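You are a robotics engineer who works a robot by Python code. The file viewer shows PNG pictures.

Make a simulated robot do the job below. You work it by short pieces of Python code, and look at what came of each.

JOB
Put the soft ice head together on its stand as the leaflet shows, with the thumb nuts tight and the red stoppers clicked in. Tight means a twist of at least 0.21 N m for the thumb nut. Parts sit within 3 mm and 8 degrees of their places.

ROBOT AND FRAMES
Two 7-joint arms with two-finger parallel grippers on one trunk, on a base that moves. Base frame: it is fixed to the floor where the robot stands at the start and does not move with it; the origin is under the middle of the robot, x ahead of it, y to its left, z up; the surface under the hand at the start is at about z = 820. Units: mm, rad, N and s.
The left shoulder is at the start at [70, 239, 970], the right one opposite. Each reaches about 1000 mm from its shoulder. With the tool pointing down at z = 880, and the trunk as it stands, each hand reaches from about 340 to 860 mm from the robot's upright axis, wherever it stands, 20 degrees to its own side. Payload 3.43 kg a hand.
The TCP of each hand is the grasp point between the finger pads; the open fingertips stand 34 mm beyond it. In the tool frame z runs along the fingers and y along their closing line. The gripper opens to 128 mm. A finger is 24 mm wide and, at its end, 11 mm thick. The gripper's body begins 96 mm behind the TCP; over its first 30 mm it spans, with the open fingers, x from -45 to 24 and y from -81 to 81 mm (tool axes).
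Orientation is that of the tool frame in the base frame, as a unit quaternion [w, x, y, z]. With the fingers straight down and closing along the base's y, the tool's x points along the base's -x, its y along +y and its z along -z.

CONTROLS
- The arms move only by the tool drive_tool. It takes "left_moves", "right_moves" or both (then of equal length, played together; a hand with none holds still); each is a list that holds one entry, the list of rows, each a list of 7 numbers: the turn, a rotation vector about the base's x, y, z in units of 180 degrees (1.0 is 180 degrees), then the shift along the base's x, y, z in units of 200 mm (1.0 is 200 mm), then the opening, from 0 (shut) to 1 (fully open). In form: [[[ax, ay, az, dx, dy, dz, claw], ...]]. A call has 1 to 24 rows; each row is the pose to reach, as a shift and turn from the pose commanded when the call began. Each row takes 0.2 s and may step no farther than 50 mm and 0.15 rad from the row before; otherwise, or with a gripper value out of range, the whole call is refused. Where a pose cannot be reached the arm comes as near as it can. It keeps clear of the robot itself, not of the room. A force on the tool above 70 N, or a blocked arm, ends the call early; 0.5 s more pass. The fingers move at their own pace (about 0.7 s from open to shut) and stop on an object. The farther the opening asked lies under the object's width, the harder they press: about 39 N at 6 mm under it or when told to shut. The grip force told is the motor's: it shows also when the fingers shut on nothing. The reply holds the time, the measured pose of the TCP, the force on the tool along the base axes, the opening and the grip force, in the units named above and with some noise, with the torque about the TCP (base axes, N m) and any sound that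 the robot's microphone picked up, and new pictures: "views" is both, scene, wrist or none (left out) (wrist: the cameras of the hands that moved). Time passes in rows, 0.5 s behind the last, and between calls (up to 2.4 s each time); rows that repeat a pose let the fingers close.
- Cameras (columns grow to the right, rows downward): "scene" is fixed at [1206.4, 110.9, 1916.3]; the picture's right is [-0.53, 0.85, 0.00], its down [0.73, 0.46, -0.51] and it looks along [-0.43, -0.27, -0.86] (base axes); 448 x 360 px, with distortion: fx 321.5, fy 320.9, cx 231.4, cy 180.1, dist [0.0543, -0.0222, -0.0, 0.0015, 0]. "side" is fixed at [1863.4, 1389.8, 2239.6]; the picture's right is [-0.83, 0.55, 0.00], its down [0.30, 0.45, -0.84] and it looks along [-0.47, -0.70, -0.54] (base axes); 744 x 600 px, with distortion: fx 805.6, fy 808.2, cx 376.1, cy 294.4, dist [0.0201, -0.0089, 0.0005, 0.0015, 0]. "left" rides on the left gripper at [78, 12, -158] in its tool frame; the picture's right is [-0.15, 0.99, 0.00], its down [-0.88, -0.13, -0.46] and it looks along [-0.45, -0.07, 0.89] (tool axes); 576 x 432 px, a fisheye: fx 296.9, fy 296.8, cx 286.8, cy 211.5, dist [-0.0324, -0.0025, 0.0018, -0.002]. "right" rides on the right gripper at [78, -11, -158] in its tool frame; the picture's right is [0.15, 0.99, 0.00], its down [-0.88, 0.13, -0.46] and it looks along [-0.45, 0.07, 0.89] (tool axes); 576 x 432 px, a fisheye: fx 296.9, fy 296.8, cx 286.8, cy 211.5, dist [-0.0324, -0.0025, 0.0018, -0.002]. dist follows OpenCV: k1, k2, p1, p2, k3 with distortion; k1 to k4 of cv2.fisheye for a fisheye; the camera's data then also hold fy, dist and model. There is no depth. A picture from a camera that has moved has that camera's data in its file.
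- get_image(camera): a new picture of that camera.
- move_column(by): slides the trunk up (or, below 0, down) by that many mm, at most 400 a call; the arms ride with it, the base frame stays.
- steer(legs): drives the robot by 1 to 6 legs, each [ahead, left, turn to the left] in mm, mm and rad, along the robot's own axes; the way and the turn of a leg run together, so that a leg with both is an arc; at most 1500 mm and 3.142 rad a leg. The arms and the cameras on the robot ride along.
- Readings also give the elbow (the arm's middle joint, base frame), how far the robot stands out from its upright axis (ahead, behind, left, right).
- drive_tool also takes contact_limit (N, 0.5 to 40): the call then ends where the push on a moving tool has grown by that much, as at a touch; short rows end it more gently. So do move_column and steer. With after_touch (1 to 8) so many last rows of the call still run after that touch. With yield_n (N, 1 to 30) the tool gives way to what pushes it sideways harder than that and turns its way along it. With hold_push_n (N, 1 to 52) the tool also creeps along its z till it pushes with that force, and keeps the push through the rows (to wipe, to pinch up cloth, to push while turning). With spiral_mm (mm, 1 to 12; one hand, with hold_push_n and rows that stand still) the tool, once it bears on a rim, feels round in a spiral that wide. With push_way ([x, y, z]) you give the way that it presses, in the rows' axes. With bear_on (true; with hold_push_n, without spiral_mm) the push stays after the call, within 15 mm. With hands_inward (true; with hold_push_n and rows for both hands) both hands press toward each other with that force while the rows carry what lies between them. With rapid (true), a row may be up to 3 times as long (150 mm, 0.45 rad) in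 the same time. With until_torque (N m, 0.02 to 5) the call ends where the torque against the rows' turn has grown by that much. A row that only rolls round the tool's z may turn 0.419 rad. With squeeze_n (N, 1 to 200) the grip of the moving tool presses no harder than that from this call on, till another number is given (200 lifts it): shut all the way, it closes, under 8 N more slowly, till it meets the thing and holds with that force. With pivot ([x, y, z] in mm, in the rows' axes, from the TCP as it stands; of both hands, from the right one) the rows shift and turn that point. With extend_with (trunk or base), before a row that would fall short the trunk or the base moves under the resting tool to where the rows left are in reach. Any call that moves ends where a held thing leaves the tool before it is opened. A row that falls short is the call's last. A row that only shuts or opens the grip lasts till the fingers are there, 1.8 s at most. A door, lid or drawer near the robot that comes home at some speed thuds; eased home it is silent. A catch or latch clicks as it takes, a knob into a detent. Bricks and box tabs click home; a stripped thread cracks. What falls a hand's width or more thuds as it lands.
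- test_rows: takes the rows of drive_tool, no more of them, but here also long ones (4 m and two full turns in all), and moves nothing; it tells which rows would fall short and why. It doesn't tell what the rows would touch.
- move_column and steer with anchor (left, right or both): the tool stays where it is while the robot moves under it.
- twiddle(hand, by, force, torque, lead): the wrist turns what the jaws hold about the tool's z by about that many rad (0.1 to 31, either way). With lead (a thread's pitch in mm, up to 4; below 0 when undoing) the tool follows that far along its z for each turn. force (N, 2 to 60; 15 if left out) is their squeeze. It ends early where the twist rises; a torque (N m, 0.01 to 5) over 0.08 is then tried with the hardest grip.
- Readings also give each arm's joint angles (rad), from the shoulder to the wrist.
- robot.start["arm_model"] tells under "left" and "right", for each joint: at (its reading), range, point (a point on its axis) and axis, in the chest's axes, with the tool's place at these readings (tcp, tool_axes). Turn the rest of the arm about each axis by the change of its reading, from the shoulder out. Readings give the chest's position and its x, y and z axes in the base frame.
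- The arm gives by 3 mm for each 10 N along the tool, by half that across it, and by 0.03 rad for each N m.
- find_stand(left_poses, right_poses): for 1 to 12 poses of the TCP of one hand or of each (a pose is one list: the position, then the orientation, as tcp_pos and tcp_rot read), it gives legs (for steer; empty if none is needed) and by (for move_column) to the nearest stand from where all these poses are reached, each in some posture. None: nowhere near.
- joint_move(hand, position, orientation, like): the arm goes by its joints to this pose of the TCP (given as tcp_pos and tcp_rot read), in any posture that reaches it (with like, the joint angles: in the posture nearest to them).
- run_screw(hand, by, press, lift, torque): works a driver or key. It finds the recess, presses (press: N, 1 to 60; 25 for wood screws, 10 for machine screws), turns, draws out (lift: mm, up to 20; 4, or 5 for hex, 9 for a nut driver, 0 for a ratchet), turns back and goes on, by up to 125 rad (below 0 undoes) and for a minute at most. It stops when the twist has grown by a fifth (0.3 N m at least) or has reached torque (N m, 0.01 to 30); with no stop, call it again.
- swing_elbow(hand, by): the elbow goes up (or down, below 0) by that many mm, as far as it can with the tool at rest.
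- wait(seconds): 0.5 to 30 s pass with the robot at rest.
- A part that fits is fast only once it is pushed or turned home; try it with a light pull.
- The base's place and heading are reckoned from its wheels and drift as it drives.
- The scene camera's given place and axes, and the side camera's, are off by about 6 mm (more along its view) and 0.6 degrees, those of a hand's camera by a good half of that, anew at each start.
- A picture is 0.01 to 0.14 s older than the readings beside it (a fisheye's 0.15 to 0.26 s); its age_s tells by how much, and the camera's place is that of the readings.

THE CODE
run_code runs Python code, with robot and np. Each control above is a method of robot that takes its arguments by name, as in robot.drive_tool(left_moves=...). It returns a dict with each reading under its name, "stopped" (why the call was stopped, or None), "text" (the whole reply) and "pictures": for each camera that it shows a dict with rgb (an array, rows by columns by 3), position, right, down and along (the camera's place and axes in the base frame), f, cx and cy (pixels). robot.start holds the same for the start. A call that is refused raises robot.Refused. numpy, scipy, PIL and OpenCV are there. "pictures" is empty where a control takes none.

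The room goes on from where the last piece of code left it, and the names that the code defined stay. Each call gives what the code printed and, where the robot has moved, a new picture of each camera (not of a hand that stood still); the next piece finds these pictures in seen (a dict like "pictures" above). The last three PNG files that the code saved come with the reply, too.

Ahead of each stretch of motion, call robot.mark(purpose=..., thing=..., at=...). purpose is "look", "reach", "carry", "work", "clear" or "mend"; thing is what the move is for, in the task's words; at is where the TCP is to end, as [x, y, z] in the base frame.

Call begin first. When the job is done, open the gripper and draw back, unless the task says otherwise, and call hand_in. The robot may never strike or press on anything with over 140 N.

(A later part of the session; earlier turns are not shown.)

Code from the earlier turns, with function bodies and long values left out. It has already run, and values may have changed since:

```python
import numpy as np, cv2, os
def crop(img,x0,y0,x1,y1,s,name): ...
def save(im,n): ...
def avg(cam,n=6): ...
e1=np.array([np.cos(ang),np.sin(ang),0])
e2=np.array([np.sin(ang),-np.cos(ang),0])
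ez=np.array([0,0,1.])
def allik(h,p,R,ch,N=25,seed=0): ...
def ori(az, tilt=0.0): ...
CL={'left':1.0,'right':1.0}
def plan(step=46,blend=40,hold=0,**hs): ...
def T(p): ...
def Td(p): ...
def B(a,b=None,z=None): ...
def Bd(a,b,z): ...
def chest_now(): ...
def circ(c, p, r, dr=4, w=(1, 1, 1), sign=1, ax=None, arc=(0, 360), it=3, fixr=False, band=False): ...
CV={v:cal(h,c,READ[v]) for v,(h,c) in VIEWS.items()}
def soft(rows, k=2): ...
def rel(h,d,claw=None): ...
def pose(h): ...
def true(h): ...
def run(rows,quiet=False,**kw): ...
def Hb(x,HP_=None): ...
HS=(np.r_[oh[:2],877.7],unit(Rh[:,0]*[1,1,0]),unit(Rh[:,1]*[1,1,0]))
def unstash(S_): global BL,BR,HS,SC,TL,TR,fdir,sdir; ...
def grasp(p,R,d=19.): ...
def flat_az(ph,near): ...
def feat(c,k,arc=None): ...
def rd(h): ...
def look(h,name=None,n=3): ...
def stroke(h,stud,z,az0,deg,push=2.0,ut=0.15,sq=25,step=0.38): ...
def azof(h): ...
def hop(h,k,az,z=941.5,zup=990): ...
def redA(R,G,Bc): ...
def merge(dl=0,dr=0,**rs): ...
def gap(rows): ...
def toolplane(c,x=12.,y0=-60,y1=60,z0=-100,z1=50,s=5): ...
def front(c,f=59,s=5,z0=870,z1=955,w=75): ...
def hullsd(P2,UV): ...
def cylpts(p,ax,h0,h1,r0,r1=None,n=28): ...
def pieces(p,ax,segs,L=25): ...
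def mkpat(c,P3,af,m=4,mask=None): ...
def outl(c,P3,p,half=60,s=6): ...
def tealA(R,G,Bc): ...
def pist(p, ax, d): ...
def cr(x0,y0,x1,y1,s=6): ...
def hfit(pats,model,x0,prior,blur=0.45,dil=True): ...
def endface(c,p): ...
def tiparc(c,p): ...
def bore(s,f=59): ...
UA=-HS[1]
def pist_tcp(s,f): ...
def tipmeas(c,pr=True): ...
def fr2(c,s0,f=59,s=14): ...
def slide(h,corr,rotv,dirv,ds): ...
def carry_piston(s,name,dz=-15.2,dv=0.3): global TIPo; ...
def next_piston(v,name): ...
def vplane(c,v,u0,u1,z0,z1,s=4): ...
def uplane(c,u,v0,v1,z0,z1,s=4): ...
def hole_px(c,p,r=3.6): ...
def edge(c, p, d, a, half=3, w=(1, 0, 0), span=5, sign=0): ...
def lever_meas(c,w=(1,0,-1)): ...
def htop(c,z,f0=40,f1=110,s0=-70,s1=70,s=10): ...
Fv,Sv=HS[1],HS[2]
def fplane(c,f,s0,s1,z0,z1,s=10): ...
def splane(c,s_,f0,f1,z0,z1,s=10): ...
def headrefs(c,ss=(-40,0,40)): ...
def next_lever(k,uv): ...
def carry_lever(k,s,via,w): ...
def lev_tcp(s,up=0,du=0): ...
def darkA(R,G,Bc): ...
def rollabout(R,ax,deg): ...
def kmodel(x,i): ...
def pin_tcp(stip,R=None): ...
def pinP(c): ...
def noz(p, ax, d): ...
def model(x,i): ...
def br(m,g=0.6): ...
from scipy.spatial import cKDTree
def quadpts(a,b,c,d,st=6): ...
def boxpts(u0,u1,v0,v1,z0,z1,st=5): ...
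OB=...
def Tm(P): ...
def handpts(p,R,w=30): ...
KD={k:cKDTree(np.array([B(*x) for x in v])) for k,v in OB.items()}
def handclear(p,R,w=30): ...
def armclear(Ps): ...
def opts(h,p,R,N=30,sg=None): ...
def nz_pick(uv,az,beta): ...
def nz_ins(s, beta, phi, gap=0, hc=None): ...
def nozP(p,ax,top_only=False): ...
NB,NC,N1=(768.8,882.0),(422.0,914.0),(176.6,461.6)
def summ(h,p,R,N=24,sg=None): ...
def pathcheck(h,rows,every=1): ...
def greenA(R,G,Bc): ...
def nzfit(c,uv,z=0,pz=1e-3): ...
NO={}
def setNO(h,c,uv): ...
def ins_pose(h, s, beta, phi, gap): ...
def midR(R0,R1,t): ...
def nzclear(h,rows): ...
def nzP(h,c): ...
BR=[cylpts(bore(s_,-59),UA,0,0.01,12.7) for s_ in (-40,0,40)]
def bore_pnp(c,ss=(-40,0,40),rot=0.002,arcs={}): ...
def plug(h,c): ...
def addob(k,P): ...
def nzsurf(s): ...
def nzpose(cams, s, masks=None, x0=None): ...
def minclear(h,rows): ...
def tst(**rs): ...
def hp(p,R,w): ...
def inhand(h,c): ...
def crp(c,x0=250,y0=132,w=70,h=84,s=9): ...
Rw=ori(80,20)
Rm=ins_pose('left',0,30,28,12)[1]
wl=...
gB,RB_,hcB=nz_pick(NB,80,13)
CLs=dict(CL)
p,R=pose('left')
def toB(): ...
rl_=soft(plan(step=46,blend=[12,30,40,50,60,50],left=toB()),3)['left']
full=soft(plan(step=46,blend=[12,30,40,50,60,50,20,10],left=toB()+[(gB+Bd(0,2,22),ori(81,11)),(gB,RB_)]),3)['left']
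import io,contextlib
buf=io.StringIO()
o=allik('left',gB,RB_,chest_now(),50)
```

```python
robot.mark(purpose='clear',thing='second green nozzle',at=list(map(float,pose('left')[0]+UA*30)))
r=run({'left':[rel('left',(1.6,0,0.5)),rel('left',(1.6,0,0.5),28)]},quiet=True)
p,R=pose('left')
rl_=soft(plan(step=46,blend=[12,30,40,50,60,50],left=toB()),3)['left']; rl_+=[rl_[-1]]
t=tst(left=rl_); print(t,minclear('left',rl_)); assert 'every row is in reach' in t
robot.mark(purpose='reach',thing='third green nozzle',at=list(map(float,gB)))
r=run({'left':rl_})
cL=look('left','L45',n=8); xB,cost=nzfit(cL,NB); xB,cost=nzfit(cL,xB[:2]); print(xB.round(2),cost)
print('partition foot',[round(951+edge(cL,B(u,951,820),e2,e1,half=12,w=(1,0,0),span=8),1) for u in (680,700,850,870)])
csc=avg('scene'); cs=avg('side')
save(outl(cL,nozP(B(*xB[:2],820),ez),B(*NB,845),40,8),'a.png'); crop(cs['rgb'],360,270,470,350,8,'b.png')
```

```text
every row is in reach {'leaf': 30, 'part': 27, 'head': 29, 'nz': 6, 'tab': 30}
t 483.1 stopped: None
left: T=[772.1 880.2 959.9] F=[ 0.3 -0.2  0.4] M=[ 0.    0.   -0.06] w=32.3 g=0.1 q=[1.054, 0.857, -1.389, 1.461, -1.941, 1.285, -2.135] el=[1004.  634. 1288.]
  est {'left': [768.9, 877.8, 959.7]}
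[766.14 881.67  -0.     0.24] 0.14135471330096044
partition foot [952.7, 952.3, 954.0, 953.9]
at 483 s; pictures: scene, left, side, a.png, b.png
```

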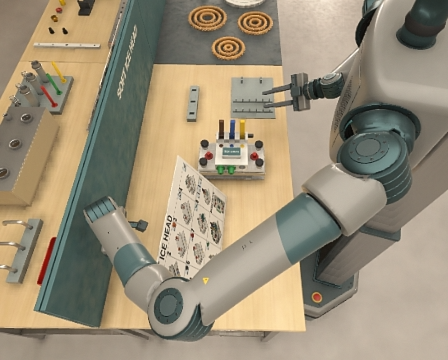

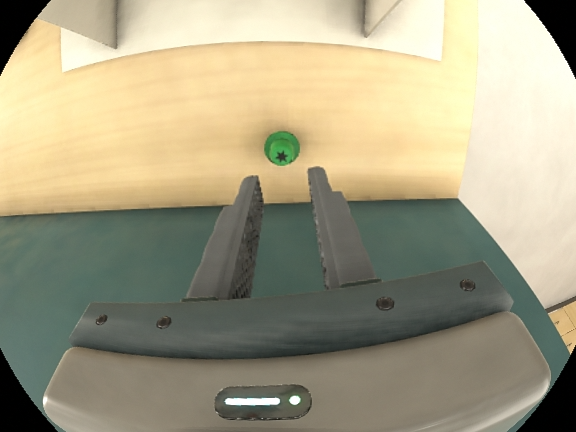

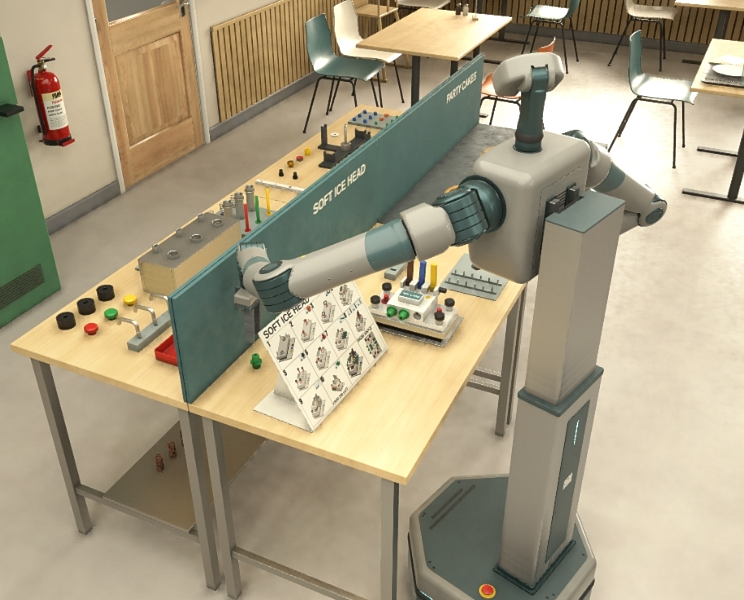

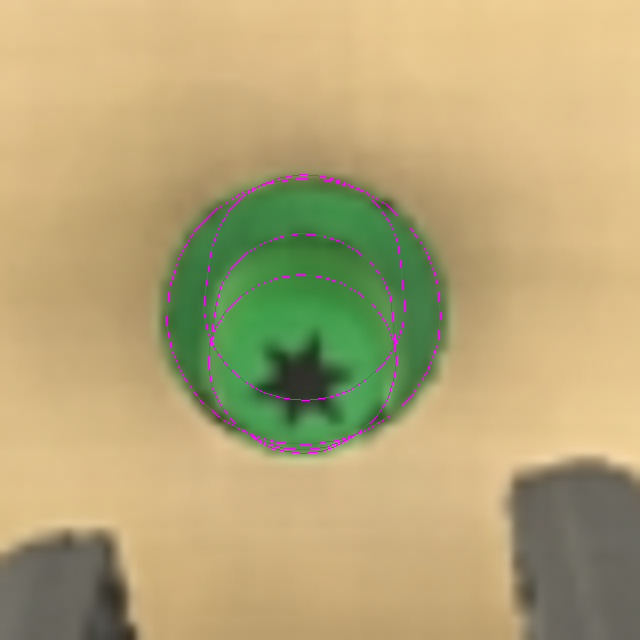

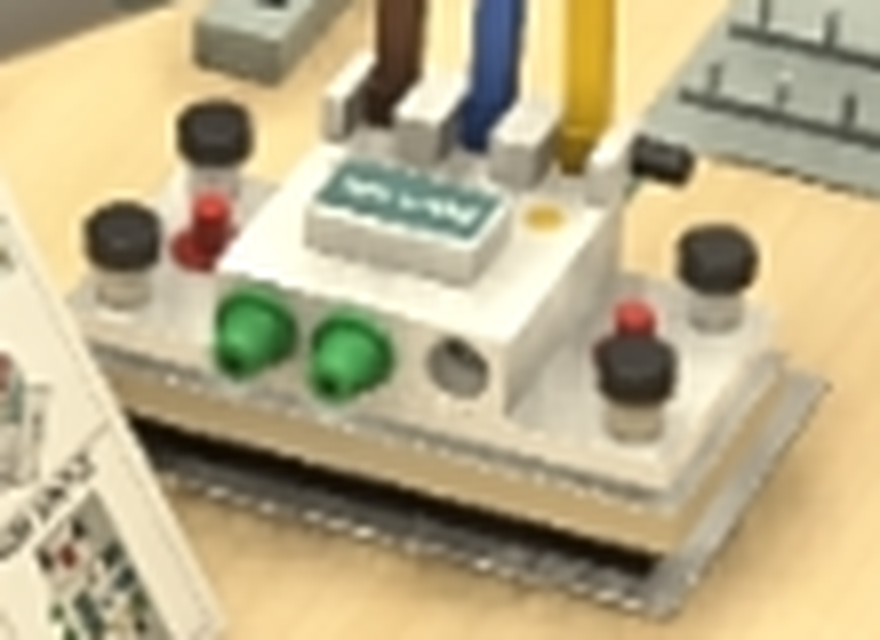

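```python
gB,RB_,hcB=nz_pick(xB[:2],82,12); dL=true('left')-cL['tool'][0]; print(Td(dL))
g4=grasp(B(*xB[:2],hcB+820+30),ori(84,4),24)
rows=soft(plan(step=22,blend=12,left=[(g4+dL,None,32),(gB+dL,RB_,32)]),3)['left']; pathcheck('left',rows); print(tst(left=rows))
for phi in (10,20,45):
    p2,R2=nz_ins(-40,12,phi); p3,_=nz_ins(-40,12,phi,30); print(phi,handclear(p2,R2,25),handclear(p3,R2,21))
```

```text
[-0.14 -0.99  0.17]
0 [768. 879. 949.] {'leaf': 26, 'part': 26, 'head': 325, 'nz': 352, 'tab': 93} arm 45 [ 997.  634. 1282.] [ 1.   0.8 -1.4  1.4 -2.   1.3 -2.1] 
1 [767. 879. 928.] {'leaf': 25, 'part': 26, 'head': 317, 'nz': 341, 'tab': 73} arm 43 [ 990.  634. 1272.] [ 1.   0.8 -1.4  1.4 -2.   1.2 -2.1] 
2 [766. 879. 908.] {'leaf': 21, 'part': 27, 'head': 309, 'nz': 329, 'tab': 53} arm 47 [ 984.  632. 1262.] [ 1.   0.8 -1.4  1.4 -2.   1.2 -2.1] 
3 [766. 877. 894.] {'leaf': 19, 'part': 33, 'head': 301, 'nz': 314, 'tab': 38} arm 39 [ 987.  627. 1255.] [ 1.   0.8 -1.4  1.4 -2.1  1.1 -2.1] 
4 [765. 876. 884.] {'leaf': 20, 'part': 38, 'head': 296, 'nz': 304, 'tab': 28} arm 26 [ 989.  623. 1250.] [ 0.9  0.8 -1.4  1.4 -2.1  1.1 -2. ] 
5 [765. 876. 881.] {'leaf': 20, 'part': 39, 'head': 294, 'nz': 301, 'tab': 25} arm 23 [ 989.  622. 1248.] [ 0.9  0.8 -1.4  1.4 -2.2  1.1 -2. ] 
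6 [765. 876. 880.] {'leaf': 20, 'part': 40, 'head': 293, 'nz': 300, 'tab': 24} arm 21 [ 989.  621. 1247.] [ 0.9  0.8 -1.4  1.4 -2.2  1.1 -2. ] 
7 [765. 876. 880.] {'leaf': 20, 'part': 40, 'head': 293, 'nz': 299, 'tab': 23} arm 20 [ 989.  621. 1247.] [ 0.9  0.8 -1.4  1.4 -2.2  1.1 -2. ] 
every row is in reach
10 {'leaf': 21, 'part': 354, 'head': 6, 'nz': 4, 'tab': 55} {'leaf': 22, 'part': 354, 'head': 36, 'nz': 16, 'tab': 55}
20 {'leaf': 28, 'part': 354, 'head': 6, 'nz': 3, 'tab': 42} {'leaf': 30, 'part': 354, 'head': 36, 'nz': 16, 'tab': 42}
45 {'leaf': 55, 'part': 366, 'head': 6, 'nz': 5, 'tab': 17} {'leaf': 57, 'part': 366, 'head': 36, 'nz': 17, 'tab': 17}
at 483 s; pictures: scene, side
```

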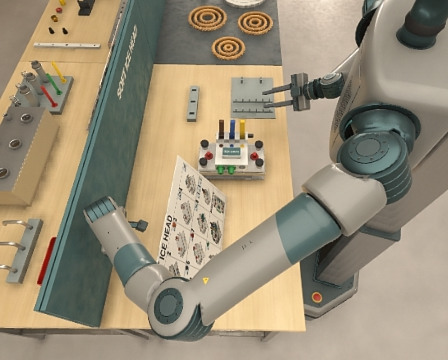

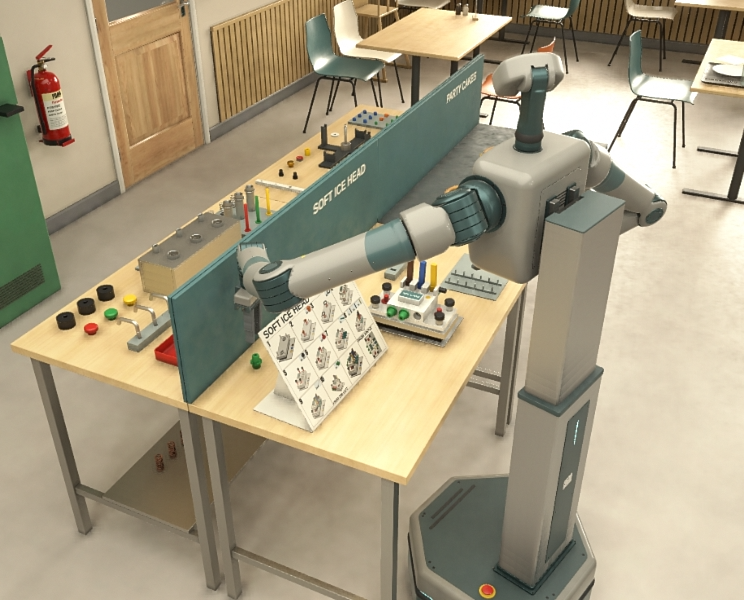

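```python
dL=dL*0.5
rows=soft(plan(step=24,blend=12,left=[(g4+dL,None,32),(gB+dL,RB_,32)]),3)['left']; rows+=[rows[-1][:6]+[0.]]
robot.mark(purpose='reach',thing='third green nozzle',at=list(map(float,gB)))
r=run({'left':rows},squeeze_n=200)
cL=look('left','L46',n=8); print(T(cL['tool'][0]),T(gB))
x2,cost=nzfit(cL,xB[:2]); print(x2.round(2),cost)
save(np.hstack([outl(cL,nozP(B(*xB[:2],820),ez),B(*NB,845),40,8),outl(cL,nozP(B(*x2[:2],820),ez),B(*NB,845),40,8)]),'a.png')
```

```text
t 485.4 stopped: None
left: T=[767.4 876.6 880.8] F=[ 0.1 -0.3  0.5] M=[0.02 0.03 0.01] w=20.3 g=38.9 q=[0.935, 0.81, -1.429, 1.426, -2.169, 1.101, -1.988] el=[ 991.  619. 1248.]
  est {'left': [765.1, 876.2, 879.6]}
[764.62 876.55 880.6 ] [765.45 876.73 879.35]
[764.87 882.09   0.    -1.41] 0.6420633637072187
at 485 s; pictures: scene, left, side, a.png
```

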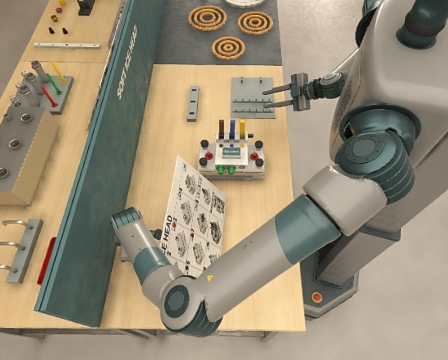

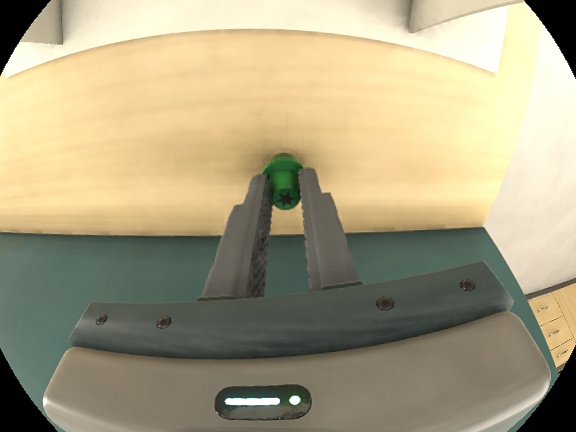

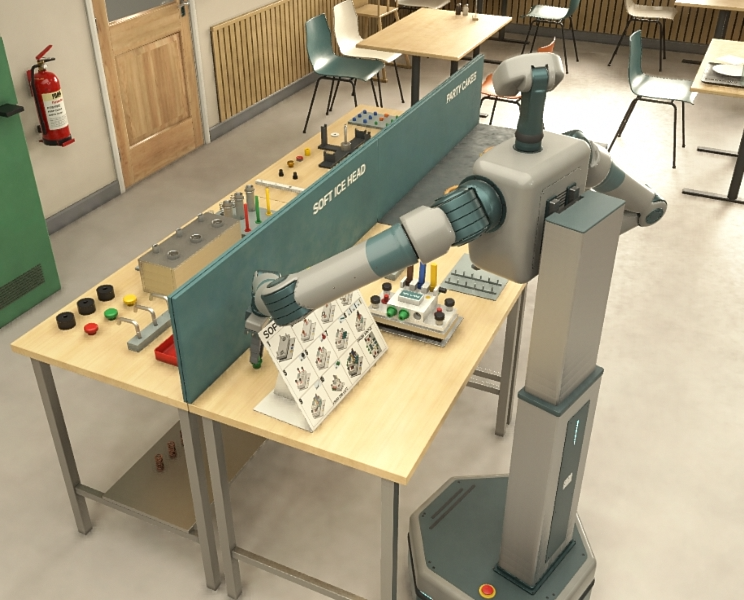

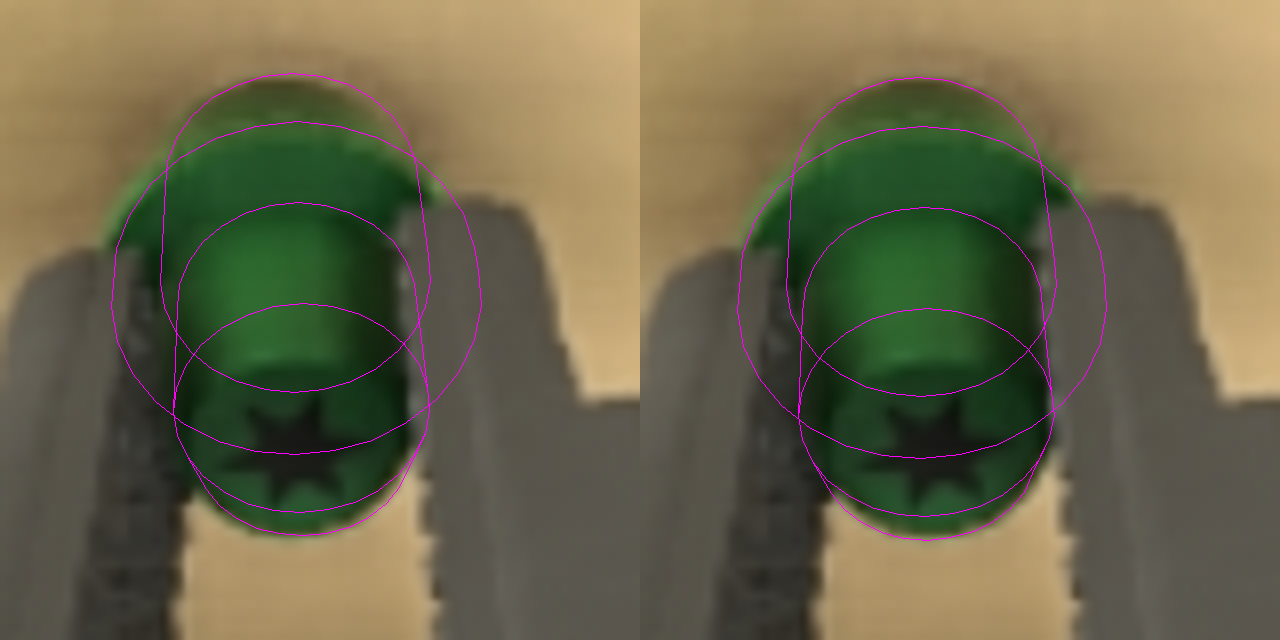

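```python
setNO('left',cL,(765.1,881.9))
p,R=pose('left'); res={}
for phi,pm in [(42,25),(15,15)]:
    gN,RNN=ins_pose('left',-40,12,phi,12); Rm2=nz_ins(-40,28,pm)[1]
    wl=[(p+Bd(1,5,35),ori(84,4)),(B(762,880,1040),ori(84,4)),(B(540,845,1115),ori(82,6)),(B(438,725,1115),ori(80,12)),(B(468,570,1060),midR(Rw,Rm2,0.3)),(B(520,510,970),Rm2),(gN+Bd(8,-8,22),RNN),(gN,RNN)]
    rl_=soft(plan(step=46,blend=[12,50,60,50,40,30,12],left=wl),3)['left']; res[phi]=(rl_,gN,RNN)
    print(phi,len(rl_),minclear('left',rl_),nzclear('left',rl_),tst(left=rl_)[:300])
pathcheck('left',res[42][0],2)
```

```text
left [ 7.13  0.   60.42] [-0.2  -0.   -0.98]
42 31 {'leaf': 19, 'part': 24, 'head': 37, 'nz': 18, 'tab': 19} [17, 54, 54, 56, 62, 68, 75, 81, 96, 77, 54, 53, 60, 65, 76, 66, 59, 54, 47, 41, 35, 30, 26, 23, 21, 19, 20, 18, 15, 13, 13] every row is in reach
15 31 {'leaf': 19, 'part': 24, 'head': 37, 'nz': 17, 'tab': 43} [17, 54, 54, 56, 61, 68, 74, 80, 93, 82, 57, 51, 58, 63, 75, 69, 61, 56, 51, 44, 38, 32, 28, 25, 23, 20, 20, 18, 15, 13, 13] every row is in reach
0 [766. 879. 899.] {'leaf': 19, 'part': 31, 'head': 304, 'nz': 318, 'tab': 43} arm 45 [ 986.  628. 1258.] [ 1.   0.8 -1.4  1.4 -2.1  1.2 -2.1] 
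2 [764. 881. 986.] {'leaf': 52, 'part': 24, 'head': 338, 'nz': 370, 'tab': 131} arm 57 [1001.  638. 1299.] [ 1.1  0.9 -1.4  1.5 -1.9  1.3 -2.1] 
4 [ 716.  873. 1056.] {'leaf': 114, 'part': 32, 'head': 329, 'nz': 361, 'tab': 200} arm 111 [ 985.  656. 1323.] [ 1.2  0.8 -1.4  1.6 -1.9  1.5 -2. ] 
6 [ 631.  859. 1084.] {'leaf': 114, 'part': 49, 'head': 274, 'nz': 316, 'tab': 229} arm 144 [ 928.  682. 1326.] [ 1.2  0.7 -1.4  1.6 -1.9  1.6 -1.8] 
8 [ 547.  837. 1110.] {'leaf': 101, 'part': 80, 'head': 234, 'nz': 284, 'tab': 254} arm 180 [ 863.  702. 1331.] [ 1.3  0.5 -1.4  1.6 -1.9  1.6 -1.7] 
10 [ 481.  776. 1115.] {'leaf': 48, 'part': 143, 'head': 186, 'nz': 231, 'tab': 259} arm 181 [ 811.  706. 1324.] [ 1.3  0.4 -1.4  1.7 -2.   1.7 -1.4] 
12 [ 445.  696. 1104.] {'leaf': 51, 'part': 216, 'head': 141, 'nz': 168, 'tab': 247} arm 156 [ 783.  699. 1298.] [ 1.2  0.3 -1.4  1.9 -2.1  1.7 -1.1] 
14 [ 460.  612. 1075.] {'leaf': 76, 'part': 286, 'head': 100, 'nz': 112, 'tab': 215} arm 110 [ 820.  675. 1242.] [ 1.1  0.4 -1.4  2.2 -2.2  1.7 -0.8] 
16 [ 475.  562. 1049.] {'leaf': 102, 'part': 322, 'head': 84, 'nz': 88, 'tab': 188} arm 92 [ 873.  636. 1193.] [ 0.9  0.5 -1.4  2.3 -2.4  1.5 -0.6] 
18 [ 487.  549. 1028.] {'leaf': 105, 'part': 326, 'head': 71, 'nz': 69, 'tab': 166} arm 118 [ 941.  588. 1165.] [ 0.7  0.6 -1.3  2.4 -2.5  1.3 -0.6] 
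20 [ 498.  535. 1007.] {'leaf': 97, 'part': 336, 'head': 58, 'nz': 55, 'tab': 146} arm 166 [ 999.  530. 1147.] [ 0.5  0.8 -1.3  2.4 -2.7  1.  -0.5] 
22 [510. 521. 987.] {'leaf': 91, 'part': 352, 'head': 50, 'nz': 48, 'tab': 129} arm 183 [1040.  465. 1135.] [ 0.3  0.8 -1.2  2.3 -2.8  0.6 -0.4] 
24 [522. 508. 963.] {'leaf': 85, 'part': 370, 'head': 45, 'nz': 41, 'tab': 104} arm 172 [1059.  392. 1119.] [ 0.   0.8 -1.   2.2 -2.8  0.3 -0.5] 
26 [527. 504. 941.] {'leaf': 75, 'part': 371, 'head': 44, 'nz': 36, 'tab': 57} arm 140 [1059.  406. 1123.] [ 0.1  0.8 -1.1  2.  -2.8 -0.1 -0.6] 
28 [522. 508. 918.] {'leaf': 58, 'part': 366, 'head': 39, 'nz': 21, 'tab': 25} arm 114 [1044.  419. 1116.] [ 0.1  0.8 -1.2  1.9 -2.8 -0.3 -0.7] 
30 [520. 510. 912.] {'leaf': 53, 'part': 364, 'head': 37, 'nz': 18, 'tab': 19} arm 109 [1040.  421. 1114.] [ 0.1  0.8 -1.2  1.8 -2.8 -0.3 -0.7]
at 485 s; pictures: scene, side
```

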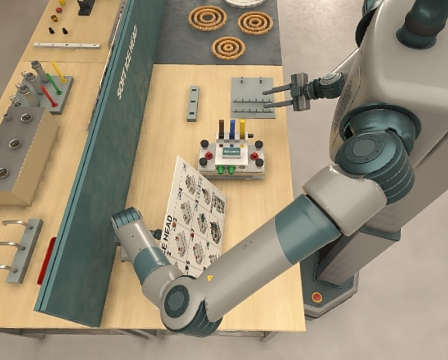

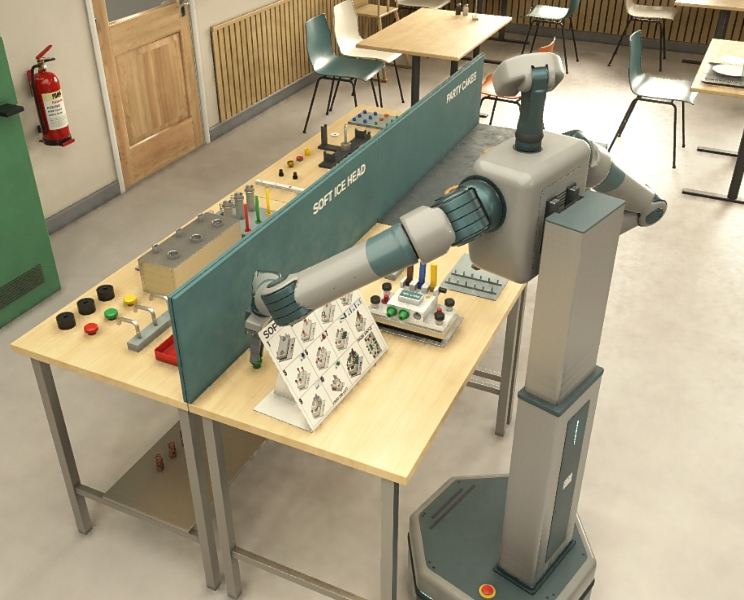

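```python
rl_,gN,RNN=res[42]
ext=rl_+[[*rl_[-1][:3],*map(float,np.array(rl_[-1][3:6])-UA*d/200),0.] for d in (16,33)]
t=tst(left=ext); print(t); assert 'every row is in reach' in t
robot.mark(purpose='carry',thing='third green nozzle',at=list(map(float,ins_pose('left',-40,12,42,-18)[0])))
r=run({'left':rl_+[rl_[-1]]})
cL=look('left','L47',n=8); print(plug('left',cL))
save(outl(cL,nzP('left',cL)+BR,bore(-40,-70),70,6),'a.png'); save(np.hstack([crp(CV['L46']),crp(cL)]),'b.png')
```

```text
every row is in reach
t 493.2 stopped: None
left: T=[523.6 508.3 912.2] F=[ 0.4 -0.4 -0.6] M=[ 0.02 -0.02  0.01] w=20.3 g=39.0 q=[0.223, 0.812, -1.367, 1.845, -2.512, -0.309, -0.939] el=[1043.  442. 1126.]
  est {'left': [519.8, 508.5, 911.8]}
(array([-71.46, -41.55,  29.18]), array([0.05, 0.32]))
at 493 s; pictures: scene, left, side, a.png, b.png
```

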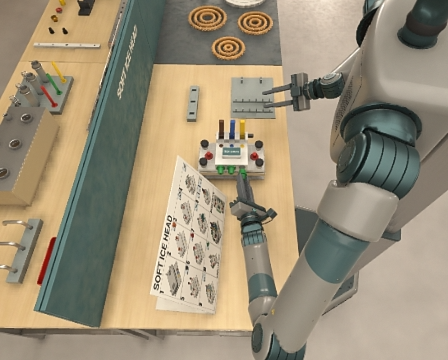

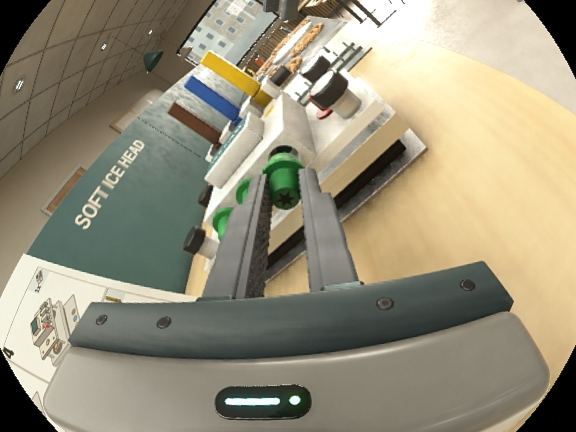

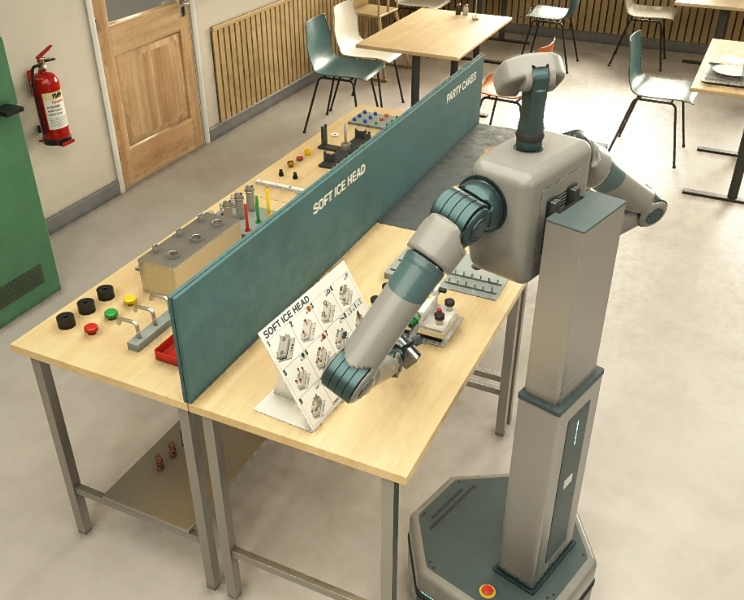

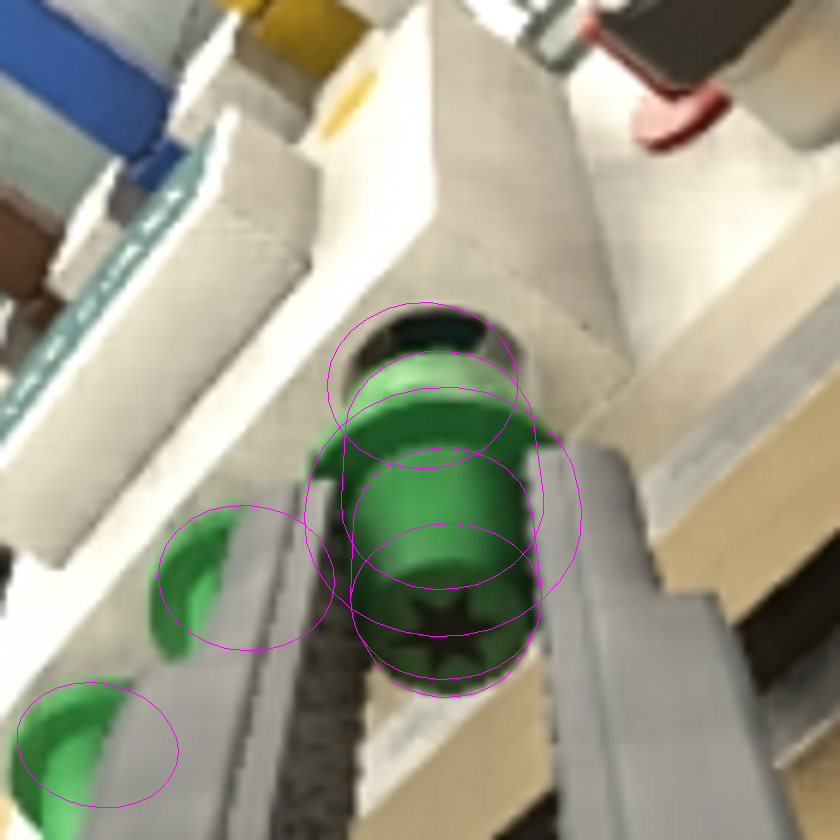

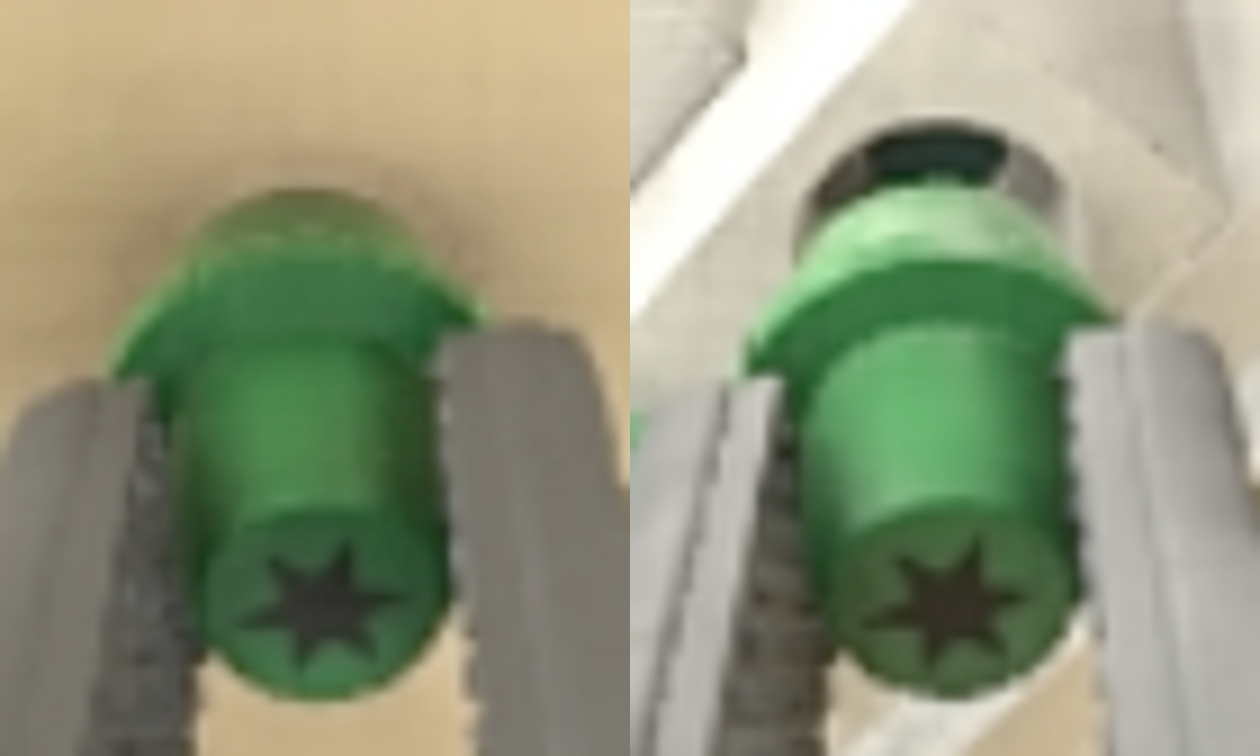

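```python
c2=bore_pnp(cL,ss=(-40,),arcs={-40:(65,200)}); print(plug('left',c2))
c2=bore_pnp(c2,ss=(-40,),arcs={-40:(60,205)}); print(plug('left',c2))
print('top edge z',[round(48+edge(c2,Hb((-59,s_,48),HS),ez,Sv,w=(1,1,1),span=5,half=2.5),2) for s_ in (-50,-20,10,40)])
print('near top edge s',[round(-60+edge(c2,Hb((f,-60,48),HS),Sv,Fv,w=(1,1,1),span=5,half=3),2) for f in (-50,-20,10)])
print('flange corner z',round(11.6+edge(c2,Hb((-59,-85,11.6),HS),ez,Sv,w=(1,1,1),span=6,half=3),2))
pt,Rt=cL['tool']; o,a=NO['left']; p0=pt+Rt@o; A=Rt@a; Y=Rt[:,1]; X=np.cross(Y,A)
q,r_,e=circ(cL,p0+A*22,16.3,dr=2,w=(0,1,0),ax=(X,Y),arc=(-55,55) if X@Rt[:,0]>0 else (125,235),fixr=True); print('flange off',Td(q-p0-A*22).round(2),round(e,2),Td(X).round(2),Td(Y).round(2))
save(outl(c2,nzP('left',c2)+BR,bore(-40,-70),45,9),'a.png')
```

```text
bore [-59.   -40.84  28.16] 12.7 0.07
shift [-0.39  0.97  2.13] [-0.   -0.02  0.01] res 0.05
(array([-71.07, -40.57,  31.32]), array([0.05, 0.3 ]))
  bore [-59.   -39.97  30.46] 12.7 0.07
shift [-0.02 -0.02  0.04] [-0. -0. -0.] res 0.0
(array([-71.05, -40.59,  31.36]), array([0.05, 0.3 ]))
top edge z [47.54, 47.61, 47.73, 47.75]
near top edge s [-60.75, -60.86, -61.59]
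flange corner z 11.61
flange off [ 0.   -0.63  0.41] 0.13 [-0.    0.67 -0.74] [ 0.01 -0.74 -0.67]
at 493 s; pictures: a.png
```

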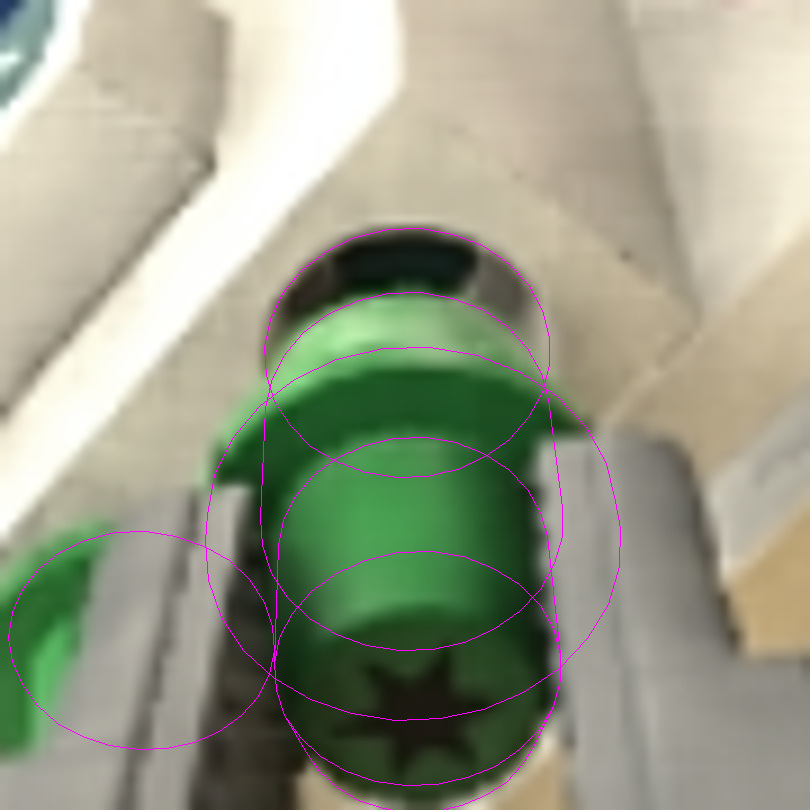

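```python
robot.mark(purpose='work',thing='third green nozzle',at=list(map(float,ins_pose('left',-40,12,42,-18)[0])))
rows=slide('left',(0,0.85,-0.95),[0,0,0],-UA,[3,6,9,11.5,14,17,21,25,28,30.5,32.5]); print(tst(left=rows))
r=run({'left':rows},contact_limit=10)
cL=look('left','L48',n=6); print(plug('left',cL))
save(outl(cL,nzP('left',cL),bore(-30,-65),70,6),'a.png')
```

```text
every row is in reach
t 495.7 stopped: None
left: T=[493.3 509.6 912.1] F=[6.6 0.1 3.2] M=[ 0.02 -0.08 -0.02] w=20.3 g=39.3 q=[0.246, 0.75, -1.374, 1.829, -2.426, -0.267, -1.023] el=[1019.  448. 1110.]
  est {'left': [489.9, 509.1, 911.2]}
(array([-41.79, -39.89,  29.28]), array([-0.12,  0.14]))
at 496 s; pictures: scene, left, side, a.png
```

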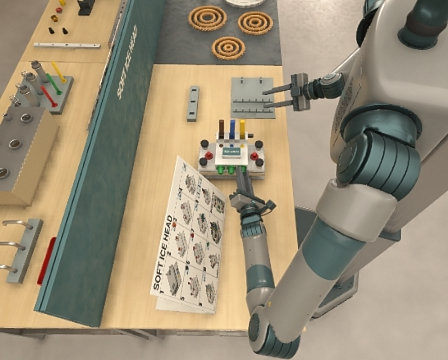

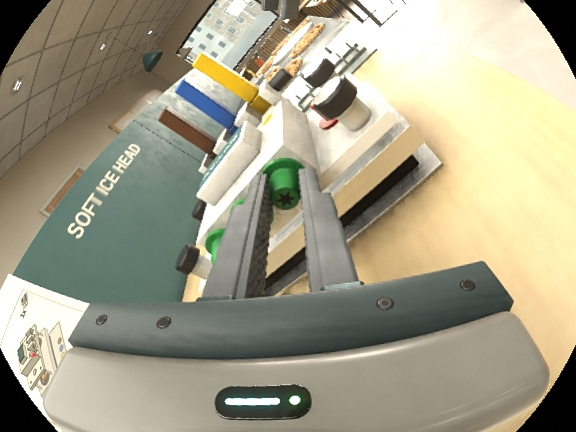

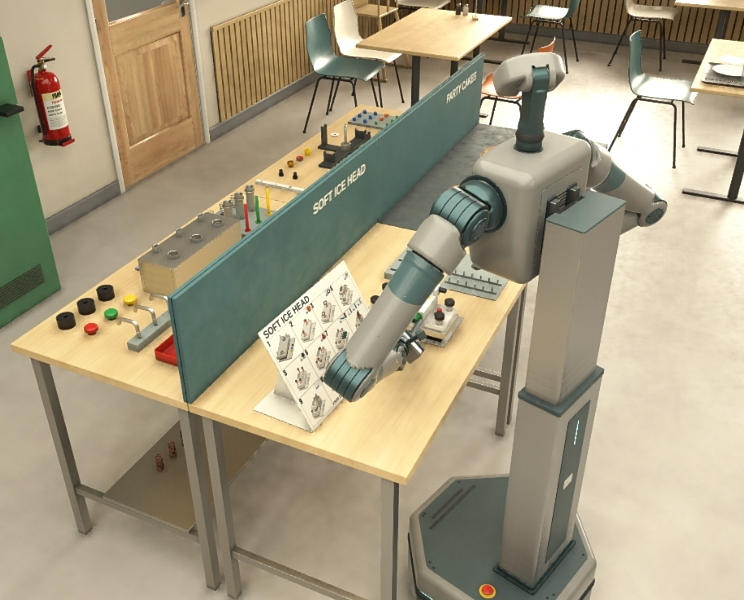

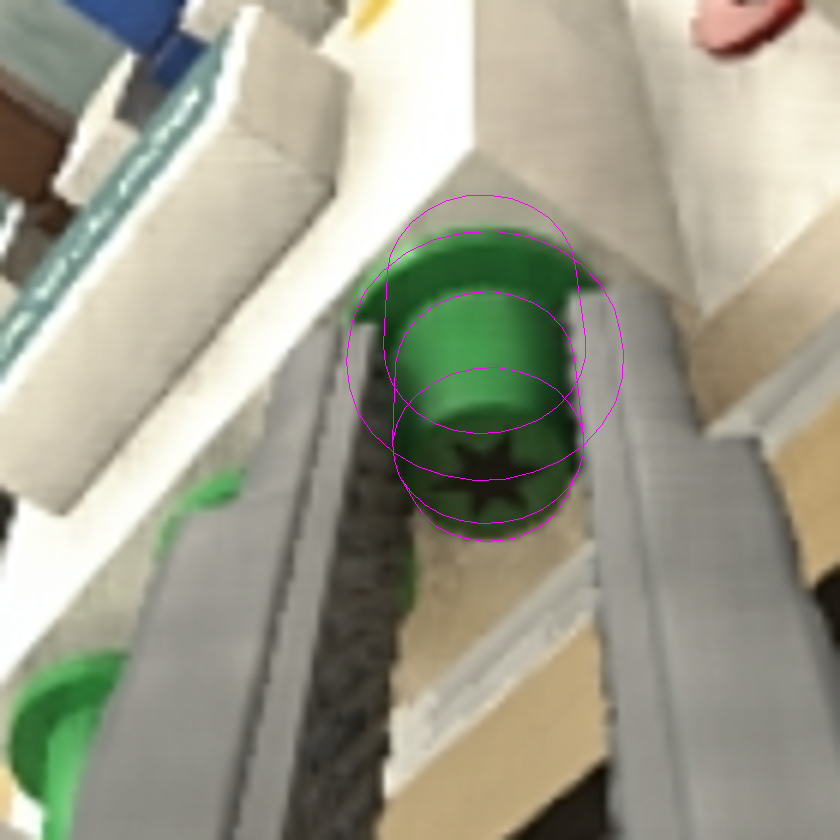

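```python
CLs=dict(CL); CL['left']=26.5/128; p,R=pose('left'); p=p+Bd(1.5,0,0.6); Rm2=nz_ins(-40,28,25)[1]
best=None
for RF,pf in [(ori(100,28),B(490,385,1015)),(ori(115,30),B(510,390,1010)),(ori(130,35),B(540,400,1000))]:
    wl=[(p+UA*30-R[:,2]*10,None,26.5),(B(535,485,960),midR(R,RF,0.3),50),(pf,RF,100)]
    rl_=soft(plan(step=46,blend=[10,30],left=wl),2)['left']; t=tst(left=rl_); print(len(rl_),minclear('left',rl_),t[:200])
    if best is None and 'every row is in reach' in t: best=(RF,pf)
CL.update(CLs); print(best is not None)
```

```text
17 {'leaf': 54, 'part': 365, 'head': 30, 'nz': 11, 'tab': 19} left hand would fall short: row 10, 11, 12, 13, 14, 15, 16, 17 (row 10: joint 4, 5 at its end (1 is at the shoulder); short by 11.0 mm and 0.122 rad; the last pose is in reach with the trunk moved by 
18 {'leaf': 54, 'part': 365, 'head': 30, 'nz': 11, 'tab': 19} left hand would fall short: row 11, 12, 13, 14, 15, 16, 17, 18 (row 11: joint 4, 5 at its end (1 is at the shoulder); short by 8.0 mm and 0.087 rad; the last pose is in reach with the trunk moved by -
19 {'leaf': 54, 'part': 365, 'head': 29, 'nz': 11, 'tab': 19} left hand would fall short: row 12, 13, 14, 15, 16, 17, 18, 19 (row 12: joint 4, 5 at its end (1 is at the shoulder); short by 4.0 mm and 0.052 rad; the last pose is in reach with the trunk moved by -
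False
at 496 s; pictures: scene, side
```

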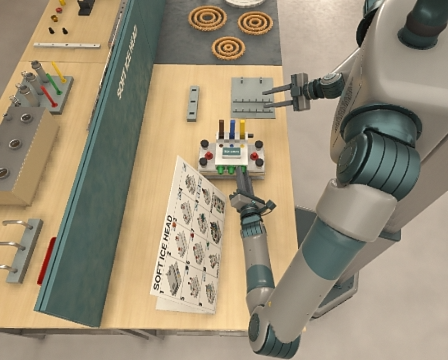

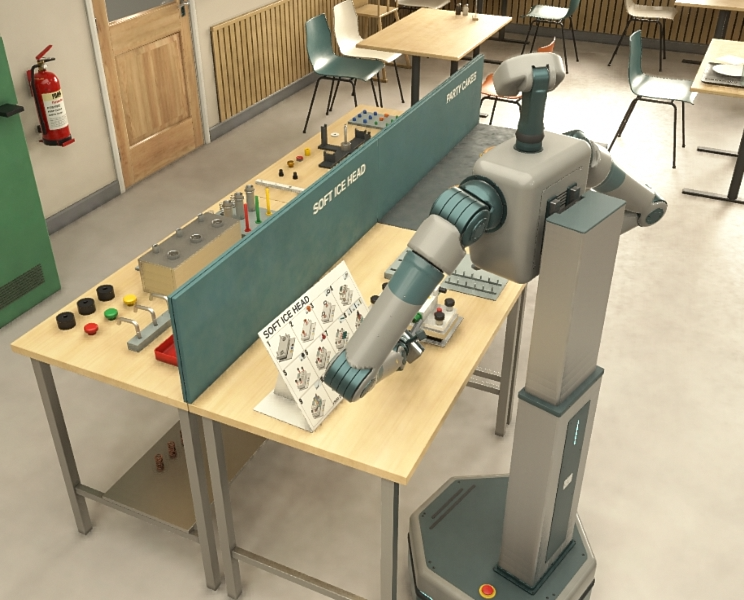

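```python
import inspect
print(pose('left'), CL)
```

```text
(array([ 700.9 , -171.08,  910.46]), array([[-0.54, -0.42, -0.73],
       [ 0.43,  0.62, -0.66],
       [ 0.73, -0.67, -0.15]])) {'left': 0.0, 'right': 0.3125}
at 496 s; pictures: none, as the robot has not moved
```

```python
p,R=pose('left'); print(T(p), Td(R[:,2]), Td(R[:,1]), Td(R[:,0]))
old=CL['left']; CL['left']=26.5/128
for tgt,RR in [((580,470,960),R),((590,450,980),nz_ins(-40,28,25)[1]),((575,480,960),nz_ins(-40,20,35)[1])]:
    p1=p+UA*32-R[:,2]*12
    rows=plan(40,20,left=[(p1,R,26.5),(B(*tgt),RR,70)])
    print(tgt,len(rows['left']),tst(left=rows['left']))
    try: print(minclear('left',rows['left']))
    except Exception as e: print('mc',e)
CL['left']=old
```

```text
[488.3  509.54 910.46] [-0.98  0.13 -0.15] [ 0.01 -0.74 -0.67] [-0.2  -0.66  0.73]
(580, 470, 960) 5 every row is in reach
{'leaf': 53, 'part': 365, 'head': 23, 'nz': 5, 'tab': 19}
(590, 450, 980) 6 every row is in reach
{'leaf': 53, 'part': 365, 'head': 25, 'nz': 7, 'tab': 19}
(575, 480, 960) 5 every row is in reach
{'leaf': 53, 'part': 365, 'head': 22, 'nz': 5, 'tab': 19}
at 496 s; pictures: scene, side
```

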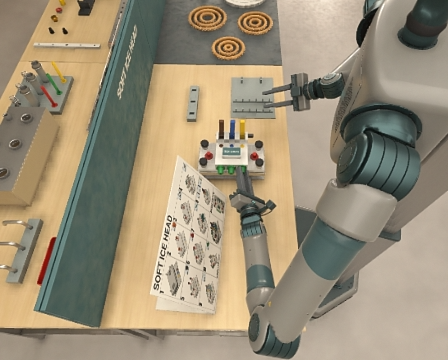

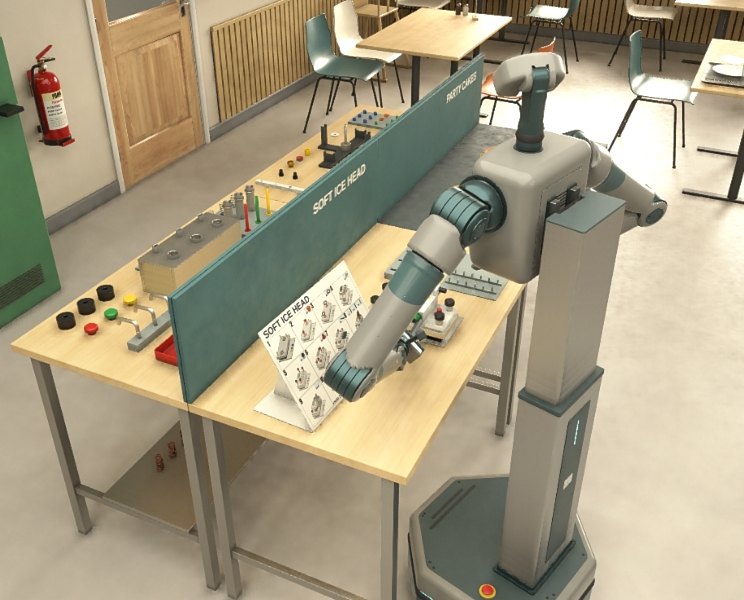

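```python
robot.mark(purpose='clear',thing='nozzle',at=[float(x) for x in B(590,450,980)])
r=run({'left':[rel('left',(1.5,0,0.6)),rel('left',(1.5,0,0.6),26.5)]})
print(r['left_gripper_width'])
```

```text
t 496.4 stopped: None
left: T=[489.2 510.  912.1] F=[-0.   0.2 -0.1] M=[-0.01 -0.04  0.  ] w=26.1 g=0.3 q=[0.246, 0.747, -1.374, 1.829, -2.426, -0.265, -1.023] el=[1018.  450. 1108.]
  est {'left': [488.9, 509.6, 911.1]}
26.1
at 496 s; pictures: scene, left, side
```

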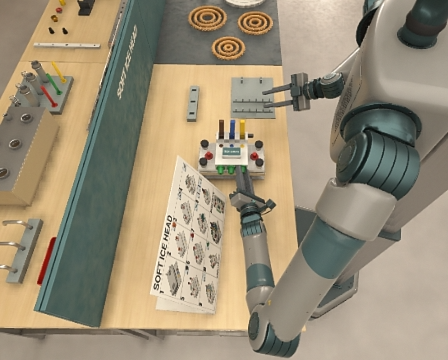

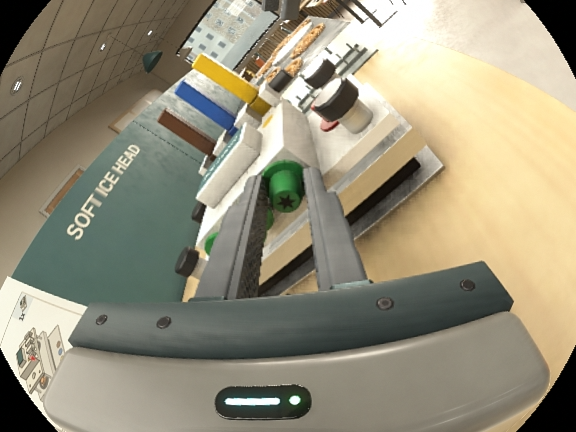

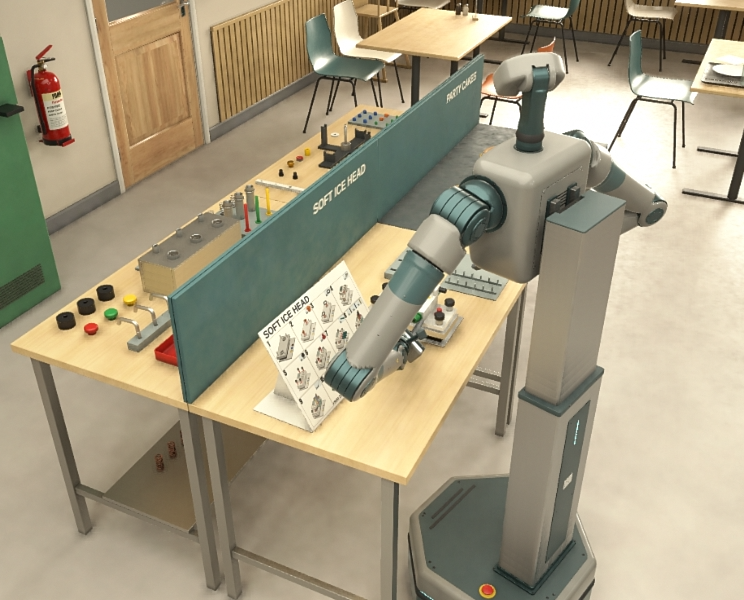

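```python
p,R=pose('left')
p1=p+UA*34-R[:,2]*12
RR=nz_ins(-40,24,28)[1]
rows=plan(32,18,left=[(p1,R,26.5),(B(580,462,965),RR,90)])
for x in rows['left']: print(np.round(Td(np.array(x[3:6])*200),1), round(x[6]*128,1))
print(tst(left=rows['left']), minclear('left',rows['left']))
```

```text
[17.3 -0.5  0.7] 26.5
[47.4 -4.9  5.9] 31.5
[ 62.7 -18.7  21.4] 50.3
[ 76.2 -32.5  36.8] 69.2
[ 86.4 -42.8  48.5] 83.4
[ 91.1 -47.6  53.9] 90.0
every row is in reach {'leaf': 53, 'part': 365, 'head': 23, 'nz': 5, 'tab': 19}
at 497 s; pictures: scene, side
```

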